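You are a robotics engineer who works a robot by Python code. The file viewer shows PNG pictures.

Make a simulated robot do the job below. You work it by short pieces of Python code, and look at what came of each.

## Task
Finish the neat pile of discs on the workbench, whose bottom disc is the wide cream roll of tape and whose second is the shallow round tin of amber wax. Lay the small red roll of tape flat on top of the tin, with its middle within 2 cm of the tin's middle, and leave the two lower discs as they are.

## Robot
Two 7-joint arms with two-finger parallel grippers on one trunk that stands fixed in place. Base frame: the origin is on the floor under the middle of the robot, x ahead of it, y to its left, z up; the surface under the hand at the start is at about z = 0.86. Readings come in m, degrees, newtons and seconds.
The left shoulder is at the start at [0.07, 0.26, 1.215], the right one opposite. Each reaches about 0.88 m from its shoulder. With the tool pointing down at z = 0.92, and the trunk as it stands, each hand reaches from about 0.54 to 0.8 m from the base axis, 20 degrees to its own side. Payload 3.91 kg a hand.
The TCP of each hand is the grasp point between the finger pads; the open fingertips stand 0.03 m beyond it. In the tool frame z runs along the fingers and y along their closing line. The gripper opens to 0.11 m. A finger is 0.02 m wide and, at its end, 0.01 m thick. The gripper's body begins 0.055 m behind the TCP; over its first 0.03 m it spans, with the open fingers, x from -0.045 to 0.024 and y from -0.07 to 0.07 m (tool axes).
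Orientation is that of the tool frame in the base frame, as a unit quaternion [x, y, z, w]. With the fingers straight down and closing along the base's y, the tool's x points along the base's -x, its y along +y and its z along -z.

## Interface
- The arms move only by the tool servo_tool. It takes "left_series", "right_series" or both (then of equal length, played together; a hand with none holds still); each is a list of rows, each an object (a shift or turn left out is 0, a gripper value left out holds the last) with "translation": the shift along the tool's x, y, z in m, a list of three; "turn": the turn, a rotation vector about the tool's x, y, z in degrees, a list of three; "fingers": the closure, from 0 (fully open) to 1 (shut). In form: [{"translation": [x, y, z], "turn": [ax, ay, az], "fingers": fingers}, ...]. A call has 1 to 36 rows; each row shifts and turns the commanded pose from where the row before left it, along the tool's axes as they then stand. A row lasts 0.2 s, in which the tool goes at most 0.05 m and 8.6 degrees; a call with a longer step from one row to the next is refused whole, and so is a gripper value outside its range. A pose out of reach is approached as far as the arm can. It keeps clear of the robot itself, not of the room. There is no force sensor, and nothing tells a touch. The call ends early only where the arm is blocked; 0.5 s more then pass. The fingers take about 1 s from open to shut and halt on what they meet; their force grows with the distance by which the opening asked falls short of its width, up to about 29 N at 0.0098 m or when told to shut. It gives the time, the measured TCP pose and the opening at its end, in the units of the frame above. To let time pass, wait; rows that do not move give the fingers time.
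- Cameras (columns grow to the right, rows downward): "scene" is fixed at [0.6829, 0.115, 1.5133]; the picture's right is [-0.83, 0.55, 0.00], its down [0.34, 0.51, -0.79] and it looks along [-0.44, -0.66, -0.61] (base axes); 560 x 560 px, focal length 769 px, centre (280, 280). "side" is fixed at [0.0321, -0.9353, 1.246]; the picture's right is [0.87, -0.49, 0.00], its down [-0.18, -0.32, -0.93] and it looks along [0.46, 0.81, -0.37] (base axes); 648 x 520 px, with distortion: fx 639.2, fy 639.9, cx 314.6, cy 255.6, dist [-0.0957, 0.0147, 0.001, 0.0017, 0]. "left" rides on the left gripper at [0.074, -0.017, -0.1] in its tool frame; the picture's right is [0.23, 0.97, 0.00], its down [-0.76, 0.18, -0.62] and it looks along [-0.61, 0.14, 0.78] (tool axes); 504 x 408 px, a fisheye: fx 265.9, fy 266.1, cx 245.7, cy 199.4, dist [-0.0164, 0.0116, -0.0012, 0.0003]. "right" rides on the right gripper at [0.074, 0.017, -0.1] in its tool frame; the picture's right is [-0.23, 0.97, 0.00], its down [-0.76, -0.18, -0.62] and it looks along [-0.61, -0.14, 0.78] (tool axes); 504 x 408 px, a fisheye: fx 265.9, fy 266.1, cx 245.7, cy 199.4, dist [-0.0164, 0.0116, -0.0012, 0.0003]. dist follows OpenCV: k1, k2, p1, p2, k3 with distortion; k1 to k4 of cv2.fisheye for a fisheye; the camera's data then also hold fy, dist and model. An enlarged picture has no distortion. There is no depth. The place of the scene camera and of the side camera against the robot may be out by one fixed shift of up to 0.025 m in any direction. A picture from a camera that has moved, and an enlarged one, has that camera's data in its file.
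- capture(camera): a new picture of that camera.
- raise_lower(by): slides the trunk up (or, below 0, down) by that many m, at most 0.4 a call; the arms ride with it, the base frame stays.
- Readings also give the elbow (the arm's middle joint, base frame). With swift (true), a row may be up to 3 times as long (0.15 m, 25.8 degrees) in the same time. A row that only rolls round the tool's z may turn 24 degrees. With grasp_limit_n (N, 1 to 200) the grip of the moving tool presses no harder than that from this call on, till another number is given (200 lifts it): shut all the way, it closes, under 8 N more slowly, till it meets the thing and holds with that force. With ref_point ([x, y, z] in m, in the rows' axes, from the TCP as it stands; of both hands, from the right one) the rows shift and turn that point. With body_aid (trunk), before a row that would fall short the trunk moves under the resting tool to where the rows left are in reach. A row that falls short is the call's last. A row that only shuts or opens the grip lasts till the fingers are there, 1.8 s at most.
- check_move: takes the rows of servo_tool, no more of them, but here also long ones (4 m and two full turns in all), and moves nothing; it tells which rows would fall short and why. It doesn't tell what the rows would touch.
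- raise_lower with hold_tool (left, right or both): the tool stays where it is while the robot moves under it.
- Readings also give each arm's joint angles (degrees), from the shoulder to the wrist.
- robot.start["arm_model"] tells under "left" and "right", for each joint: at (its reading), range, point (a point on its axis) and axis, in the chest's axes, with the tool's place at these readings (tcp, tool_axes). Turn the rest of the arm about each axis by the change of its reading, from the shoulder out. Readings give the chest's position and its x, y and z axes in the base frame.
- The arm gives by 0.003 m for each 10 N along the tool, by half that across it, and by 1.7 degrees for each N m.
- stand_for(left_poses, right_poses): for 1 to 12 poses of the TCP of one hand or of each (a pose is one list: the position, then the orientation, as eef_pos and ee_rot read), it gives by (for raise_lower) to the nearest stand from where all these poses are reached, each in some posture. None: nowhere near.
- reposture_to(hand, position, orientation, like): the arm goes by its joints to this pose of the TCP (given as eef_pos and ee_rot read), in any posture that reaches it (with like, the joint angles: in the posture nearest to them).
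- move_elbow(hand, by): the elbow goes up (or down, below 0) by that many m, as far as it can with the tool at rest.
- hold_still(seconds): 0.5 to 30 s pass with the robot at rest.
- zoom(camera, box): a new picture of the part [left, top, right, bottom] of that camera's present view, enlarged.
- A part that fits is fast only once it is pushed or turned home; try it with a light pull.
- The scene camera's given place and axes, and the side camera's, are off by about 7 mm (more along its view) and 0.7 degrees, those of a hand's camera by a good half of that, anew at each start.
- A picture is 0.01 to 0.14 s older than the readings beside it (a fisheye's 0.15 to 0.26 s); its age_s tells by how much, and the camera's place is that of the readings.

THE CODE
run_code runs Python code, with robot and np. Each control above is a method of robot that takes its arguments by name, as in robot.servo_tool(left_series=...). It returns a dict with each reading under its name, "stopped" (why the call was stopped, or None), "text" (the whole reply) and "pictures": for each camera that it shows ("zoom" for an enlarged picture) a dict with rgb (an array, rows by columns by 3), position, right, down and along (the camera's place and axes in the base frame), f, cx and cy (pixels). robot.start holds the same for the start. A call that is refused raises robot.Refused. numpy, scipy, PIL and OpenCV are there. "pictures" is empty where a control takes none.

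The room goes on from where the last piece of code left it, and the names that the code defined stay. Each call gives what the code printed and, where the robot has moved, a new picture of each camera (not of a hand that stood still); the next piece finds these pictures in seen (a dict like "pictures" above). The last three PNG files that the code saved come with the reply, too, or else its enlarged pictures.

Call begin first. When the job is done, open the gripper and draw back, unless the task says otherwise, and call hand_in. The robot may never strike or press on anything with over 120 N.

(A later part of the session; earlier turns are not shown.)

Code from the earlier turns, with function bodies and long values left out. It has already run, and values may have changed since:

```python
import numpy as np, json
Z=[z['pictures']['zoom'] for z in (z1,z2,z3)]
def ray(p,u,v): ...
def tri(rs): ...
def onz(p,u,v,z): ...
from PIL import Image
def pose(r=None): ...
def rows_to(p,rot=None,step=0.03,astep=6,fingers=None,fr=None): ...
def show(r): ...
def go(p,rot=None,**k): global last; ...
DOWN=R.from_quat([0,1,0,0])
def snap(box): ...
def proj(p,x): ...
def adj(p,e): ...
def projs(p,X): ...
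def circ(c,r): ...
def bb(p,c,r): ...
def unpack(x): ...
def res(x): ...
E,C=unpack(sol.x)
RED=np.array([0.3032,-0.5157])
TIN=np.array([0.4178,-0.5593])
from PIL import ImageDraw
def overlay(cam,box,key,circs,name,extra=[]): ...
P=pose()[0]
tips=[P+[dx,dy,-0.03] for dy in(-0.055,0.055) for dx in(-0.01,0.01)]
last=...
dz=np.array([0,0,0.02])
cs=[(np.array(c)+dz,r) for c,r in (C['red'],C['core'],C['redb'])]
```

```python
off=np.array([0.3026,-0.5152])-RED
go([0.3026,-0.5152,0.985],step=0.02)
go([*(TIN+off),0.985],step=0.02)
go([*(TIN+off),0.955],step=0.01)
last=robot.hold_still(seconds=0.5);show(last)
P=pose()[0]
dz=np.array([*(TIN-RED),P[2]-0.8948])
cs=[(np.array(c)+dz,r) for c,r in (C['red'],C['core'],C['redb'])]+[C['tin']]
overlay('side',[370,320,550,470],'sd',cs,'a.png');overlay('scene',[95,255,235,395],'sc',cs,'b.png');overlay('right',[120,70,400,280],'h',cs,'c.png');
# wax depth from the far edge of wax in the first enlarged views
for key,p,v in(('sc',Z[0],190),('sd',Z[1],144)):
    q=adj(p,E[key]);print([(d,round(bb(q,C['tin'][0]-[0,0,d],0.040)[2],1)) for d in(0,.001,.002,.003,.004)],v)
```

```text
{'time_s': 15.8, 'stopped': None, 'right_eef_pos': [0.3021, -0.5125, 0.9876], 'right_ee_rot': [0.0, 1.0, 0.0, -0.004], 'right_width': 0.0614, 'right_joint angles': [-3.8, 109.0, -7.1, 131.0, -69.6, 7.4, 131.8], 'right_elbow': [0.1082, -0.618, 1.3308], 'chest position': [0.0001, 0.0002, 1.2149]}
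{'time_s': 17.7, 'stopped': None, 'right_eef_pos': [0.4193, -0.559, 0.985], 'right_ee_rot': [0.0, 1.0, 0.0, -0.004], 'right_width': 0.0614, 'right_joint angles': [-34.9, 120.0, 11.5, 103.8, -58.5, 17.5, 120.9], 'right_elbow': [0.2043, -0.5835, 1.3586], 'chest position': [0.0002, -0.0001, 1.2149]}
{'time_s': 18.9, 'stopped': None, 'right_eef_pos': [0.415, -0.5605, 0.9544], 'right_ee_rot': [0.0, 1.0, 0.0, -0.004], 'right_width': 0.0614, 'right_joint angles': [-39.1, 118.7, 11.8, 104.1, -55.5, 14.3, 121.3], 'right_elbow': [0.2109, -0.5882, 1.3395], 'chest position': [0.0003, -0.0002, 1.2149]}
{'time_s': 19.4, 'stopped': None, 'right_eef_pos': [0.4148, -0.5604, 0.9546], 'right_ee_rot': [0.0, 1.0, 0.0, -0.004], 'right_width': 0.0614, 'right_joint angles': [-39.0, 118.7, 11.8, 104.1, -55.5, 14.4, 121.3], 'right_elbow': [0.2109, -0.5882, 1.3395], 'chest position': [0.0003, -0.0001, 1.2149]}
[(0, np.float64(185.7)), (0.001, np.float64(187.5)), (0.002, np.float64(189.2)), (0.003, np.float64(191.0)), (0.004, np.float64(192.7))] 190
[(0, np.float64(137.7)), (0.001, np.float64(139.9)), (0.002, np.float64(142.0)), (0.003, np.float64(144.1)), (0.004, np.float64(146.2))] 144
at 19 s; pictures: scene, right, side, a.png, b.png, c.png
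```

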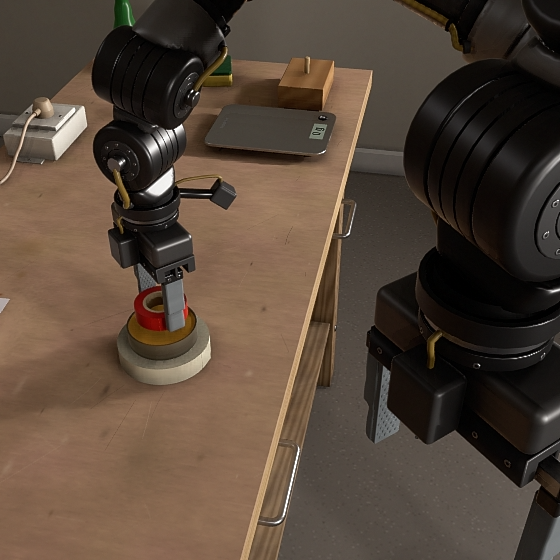

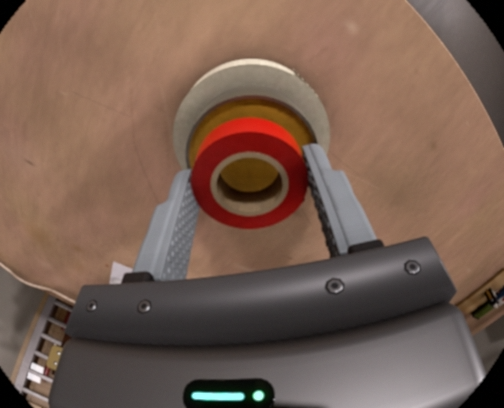

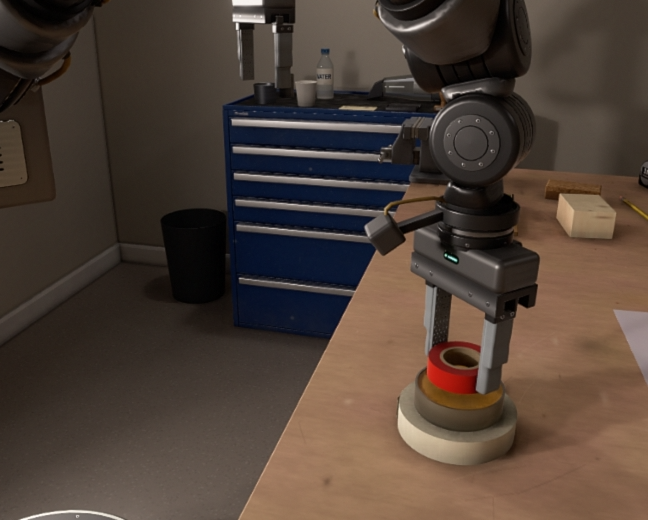

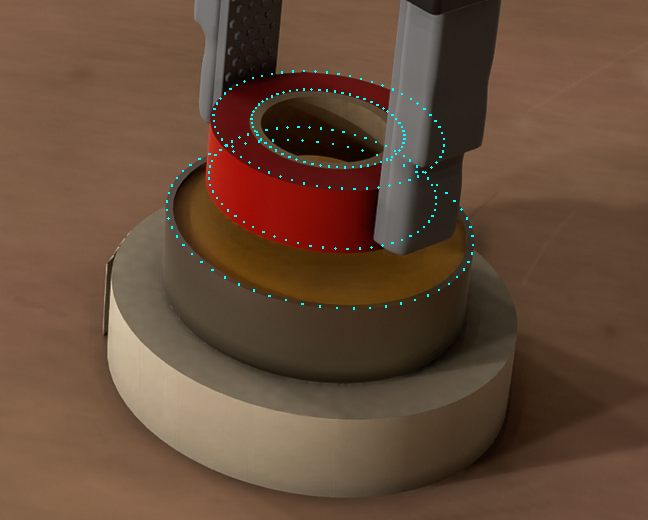

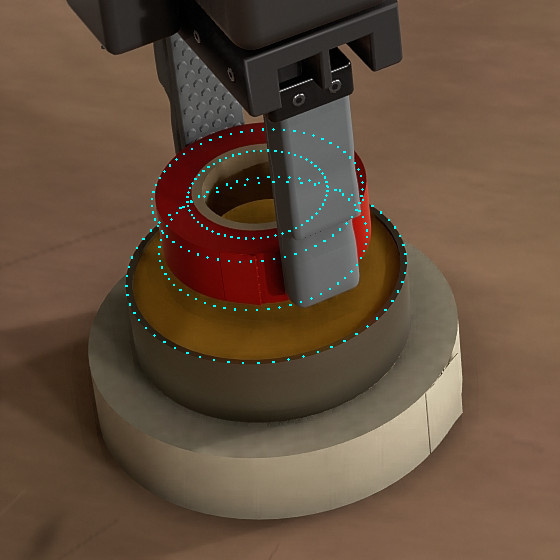

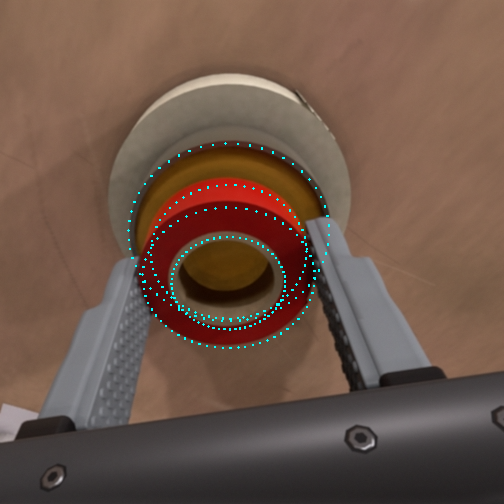

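```python
last=robot.servo_tool(right_series=[{'translation':[-0.0023,0.0016,0.002]},{'translation':[0,0,0.004]},{'translation':[0,0,0.003]},{'translation':[0,0,0.002]},{'translation':[0,0,0.0012]},{'translation':[0,0,0.001]}]);show(last)
last=robot.hold_still(seconds=0.5);show(last)
dz=np.array([*(TIN-RED),0.9064-0.86])
cs=[(np.array(c)+dz,r) for c,r in (C['red'],C['core'],C['redb'])]+[C['tin']]
overlay('side',[390,335,530,450],'sd',cs,'a.png');overlay('scene',[105,265,215,375],'sc',cs,'b.png');overlay('right',[120,70,400,280],'h',cs,'c.png');
```

```text
{'time_s': 20.8, 'stopped': None, 'right_eef_pos': [0.4172, -0.5577, 0.9414], 'right_ee_rot': [0.0, 1.0, -0.001, -0.004], 'right_width': 0.0614, 'right_joint angles': [-41.9, 118.8, 12.5, 103.6, -53.8, 13.3, 121.7], 'right_elbow': [0.2177, -0.5884, 1.3338], 'chest position': [0.0, 0.0002, 1.215]}
{'time_s': 21.3, 'stopped': None, 'right_eef_pos': [0.417, -0.5575, 0.9414], 'right_ee_rot': [0.0, 1.0, -0.001, -0.004], 'right_width': 0.0614, 'right_joint angles': [-41.8, 118.8, 12.5, 103.7, -53.8, 13.3, 121.7], 'right_elbow': [0.2177, -0.5884, 1.3338], 'chest position': [0.0, 0.0003, 1.215]}
at 21 s; pictures: scene, right, side, a.png, b.png, c.png
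```

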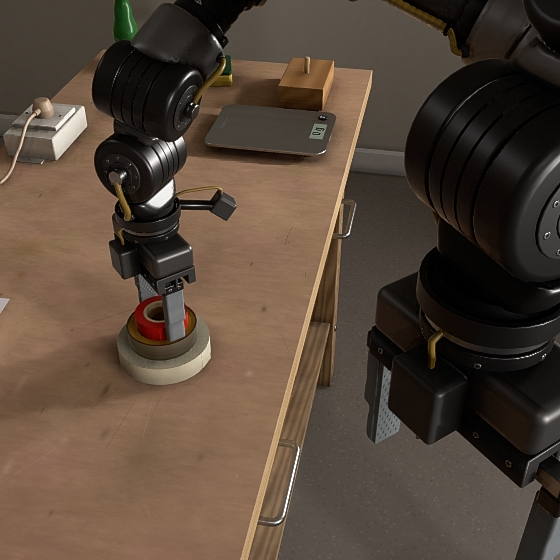

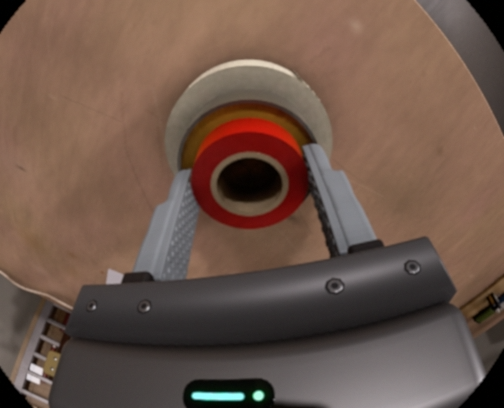

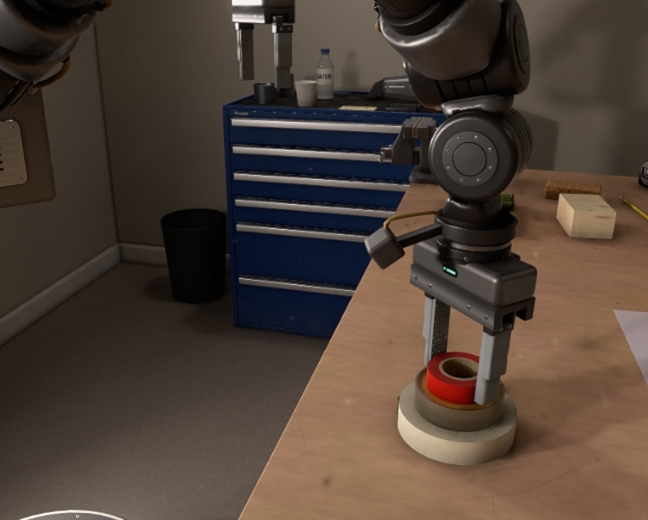

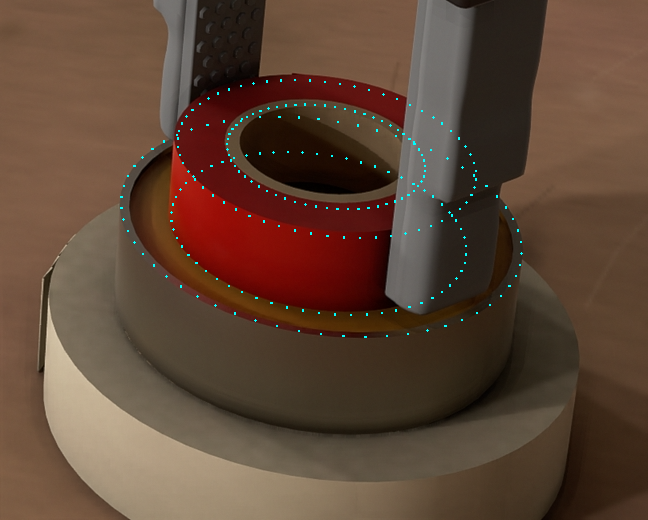

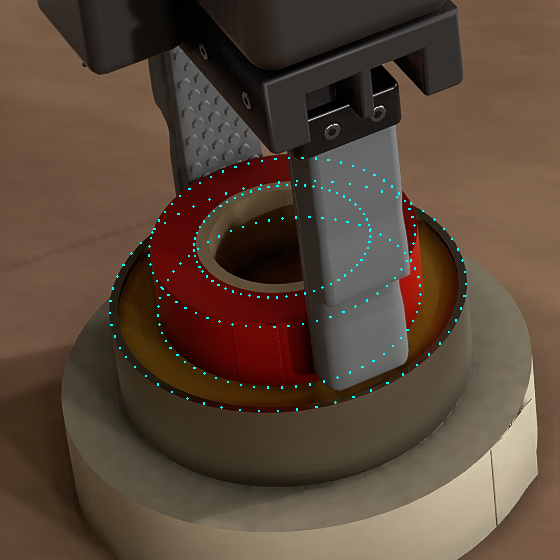

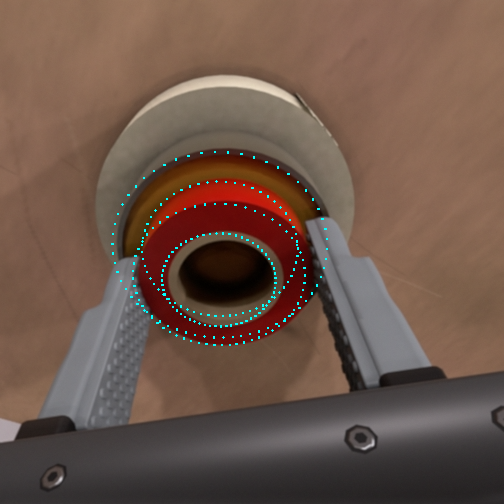

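```python
last=robot.servo_tool(right_series=[{'translation':[0,0,0.0008]},{}]);show(last)
last=robot.servo_tool(right_series=[{'fingers':0.40},{'fingers':0.36},{'fingers':0.32},{'fingers':0.28},{}]);show(last)
last=robot.hold_still(seconds=0.7);show(last)
overlay('side',[390,335,530,450],'sd',cs,'a.png');overlay('scene',[105,265,215,375],'sc',cs,'b.png');
```

```text
{'time_s': 21.8, 'stopped': None, 'right_eef_pos': [0.417, -0.5575, 0.9414], 'right_ee_rot': [0.0, 1.0, 0.0, -0.004], 'right_width': 0.0614, 'right_joint angles': [-41.9, 118.8, 12.5, 103.6, -53.8, 13.4, 121.7], 'right_elbow': [0.2179, -0.5862, 1.3347], 'chest position': [-0.0002, 0.0004, 1.215]}
{'time_s': 23.8, 'stopped': None, 'right_eef_pos': [0.418, -0.5597, 0.9408], 'right_ee_rot': [0.0, 1.0, 0.0, -0.005], 'right_width': 0.0793, 'right_joint angles': [-42.4, 118.9, 12.7, 103.4, -53.5, 13.4, 121.7], 'right_elbow': [0.2161, -0.5877, 1.3333], 'chest position': [0.0001, -0.0, 1.2149]}
{'time_s': 24.5, 'stopped': None, 'right_eef_pos': [0.418, -0.5597, 0.9408], 'right_ee_rot': [0.0, 1.0, 0.0, -0.005], 'right_width': 0.0793, 'right_joint angles': [-42.4, 118.9, 12.7, 103.4, -53.5, 13.4, 121.7], 'right_elbow': [0.2161, -0.5877, 1.3333], 'chest position': [0.0002, -0.0, 1.2149]}
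at 25 s; pictures: scene, right, side, a.png, b.png
```

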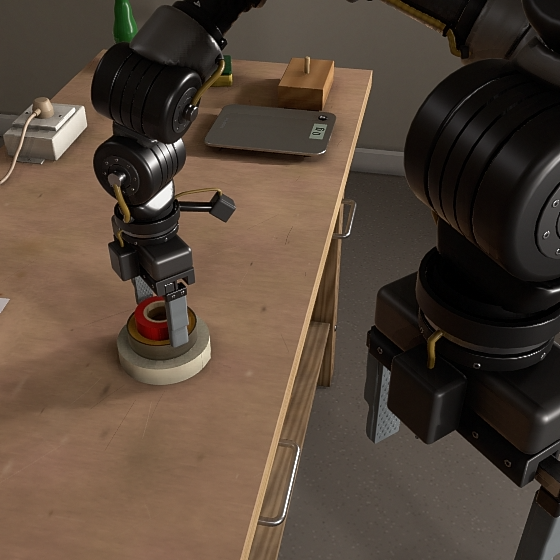

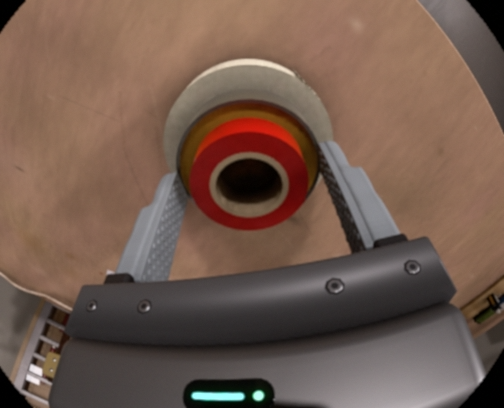

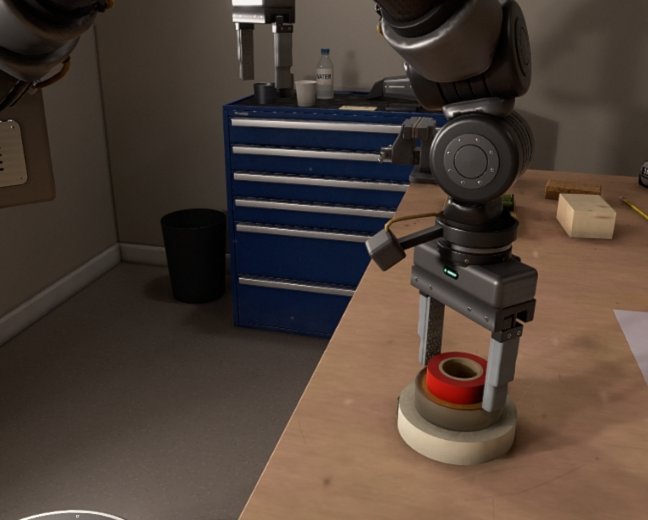

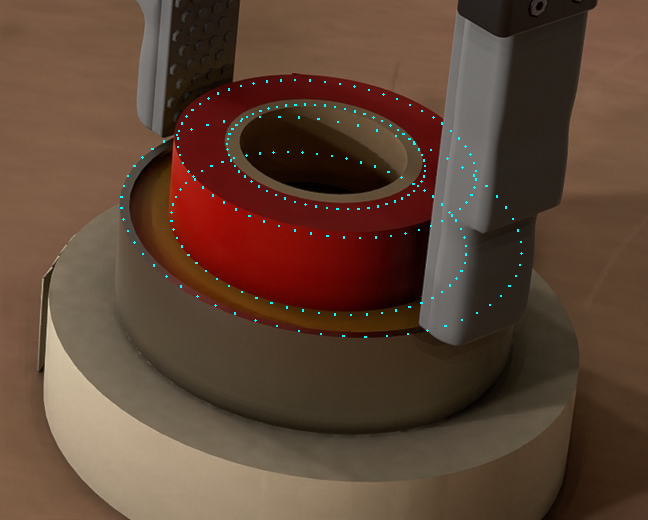

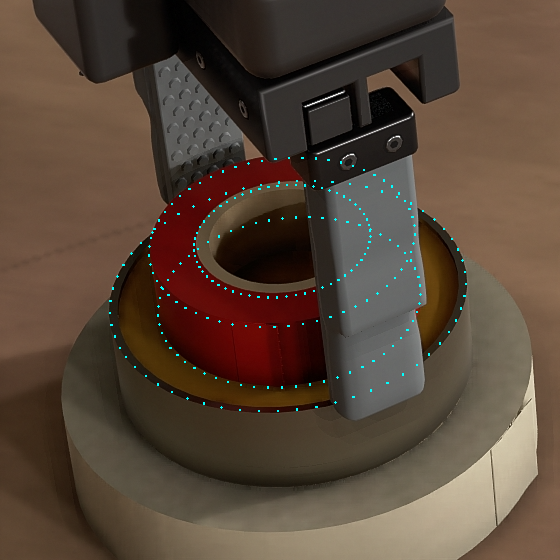

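```python
last=robot.servo_tool(right_series=[{'translation':[0,0,-d]} for d in(0.005,0.01,0.015,0.02,0.02)]);show(last)
go([0.36,-0.5225,1.12],DOWN,fingers=0.0)
last=robot.hold_still(seconds=3);show(last)
cs2=cs+[C['cream'],C['creamb']]
overlay('side',[380,335,540,475],'sd',cs2,'a.png');overlay('scene',[105,275,225,395],'sc',cs2,'b.png');overlay('right',[175,75,295,190],'h',cs2,'c.png');
```

```text
{'time_s': 25.9, 'stopped': None, 'right_eef_pos': [0.4172, -0.5578, 1.0112], 'right_ee_rot': [0.0, 1.0, 0.0, -0.004], 'right_width': 0.0793, 'right_joint angles': [-30.6, 120.7, 11.0, 104.7, -61.2, 19.7, 120.9], 'right_elbow': [0.1983, -0.5837, 1.3697], 'chest position': [-0.0002, 0.0005, 1.2149]}
{'time_s': 28.0, 'stopped': None, 'right_eef_pos': [0.3588, -0.5236, 1.1198], 'right_ee_rot': [-0.001, 1.0, 0.0, 0.0], 'right_width': 0.1099, 'right_joint angles': [-5.8, 124.7, 5.2, 117.9, -70.8, 29.3, 126.3], 'right_elbow': [0.1239, -0.571, 1.4295], 'chest position': [0.0006, -0.0015, 1.2167]}
{'time_s': 31.0, 'stopped': None, 'right_eef_pos': [0.3588, -0.5236, 1.1199], 'right_ee_rot': [-0.001, 1.0, 0.0, 0.0], 'right_width': 0.1099, 'right_joint angles': [-5.8, 124.7, 5.2, 117.8, -70.8, 29.3, 126.2], 'right_elbow': [0.1239, -0.571, 1.4295], 'chest position': [0.0005, -0.0013, 1.2167]}
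at 31 s; pictures: scene, right, side, a.png, b.png, c.png
```

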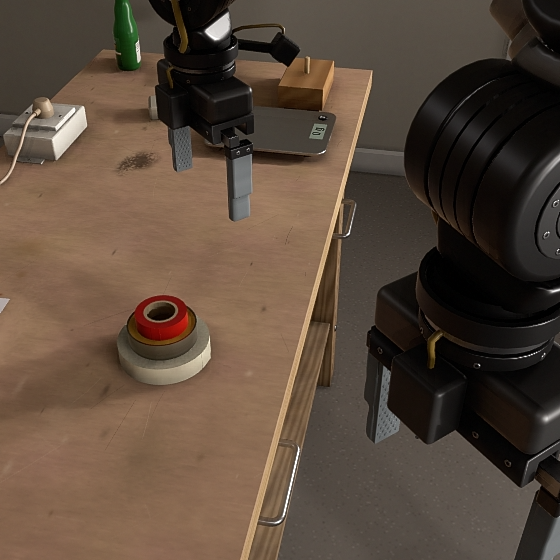

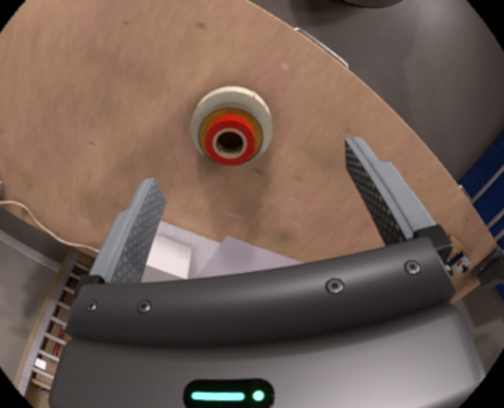

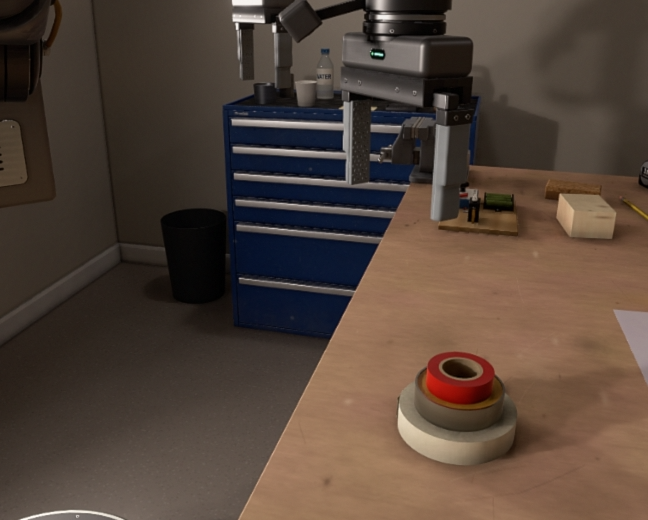

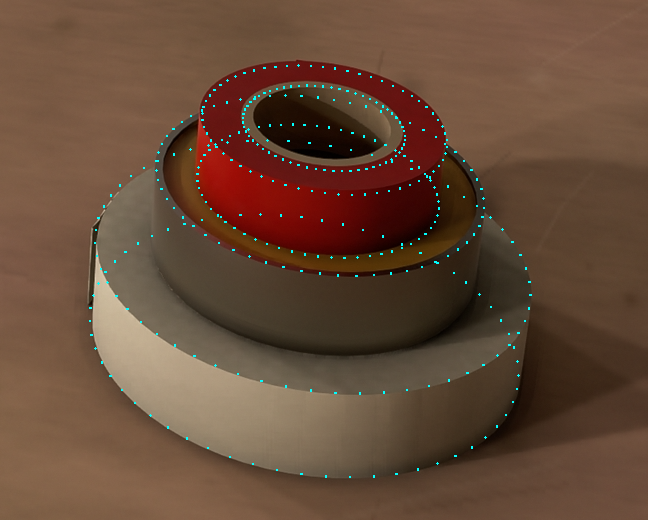

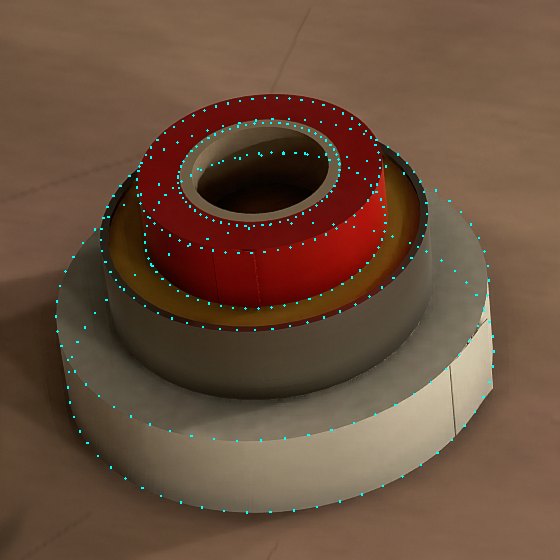

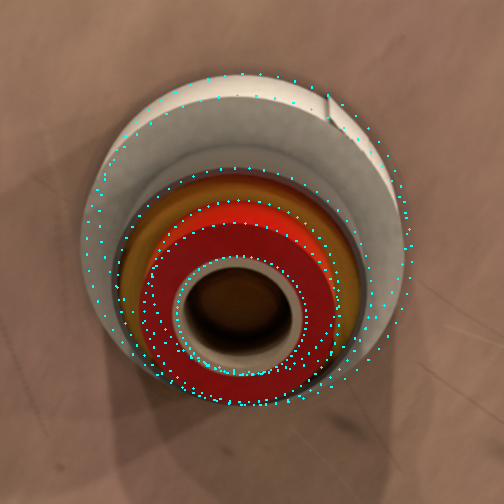

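Request:
hand_in()

```text
Handed in.
```

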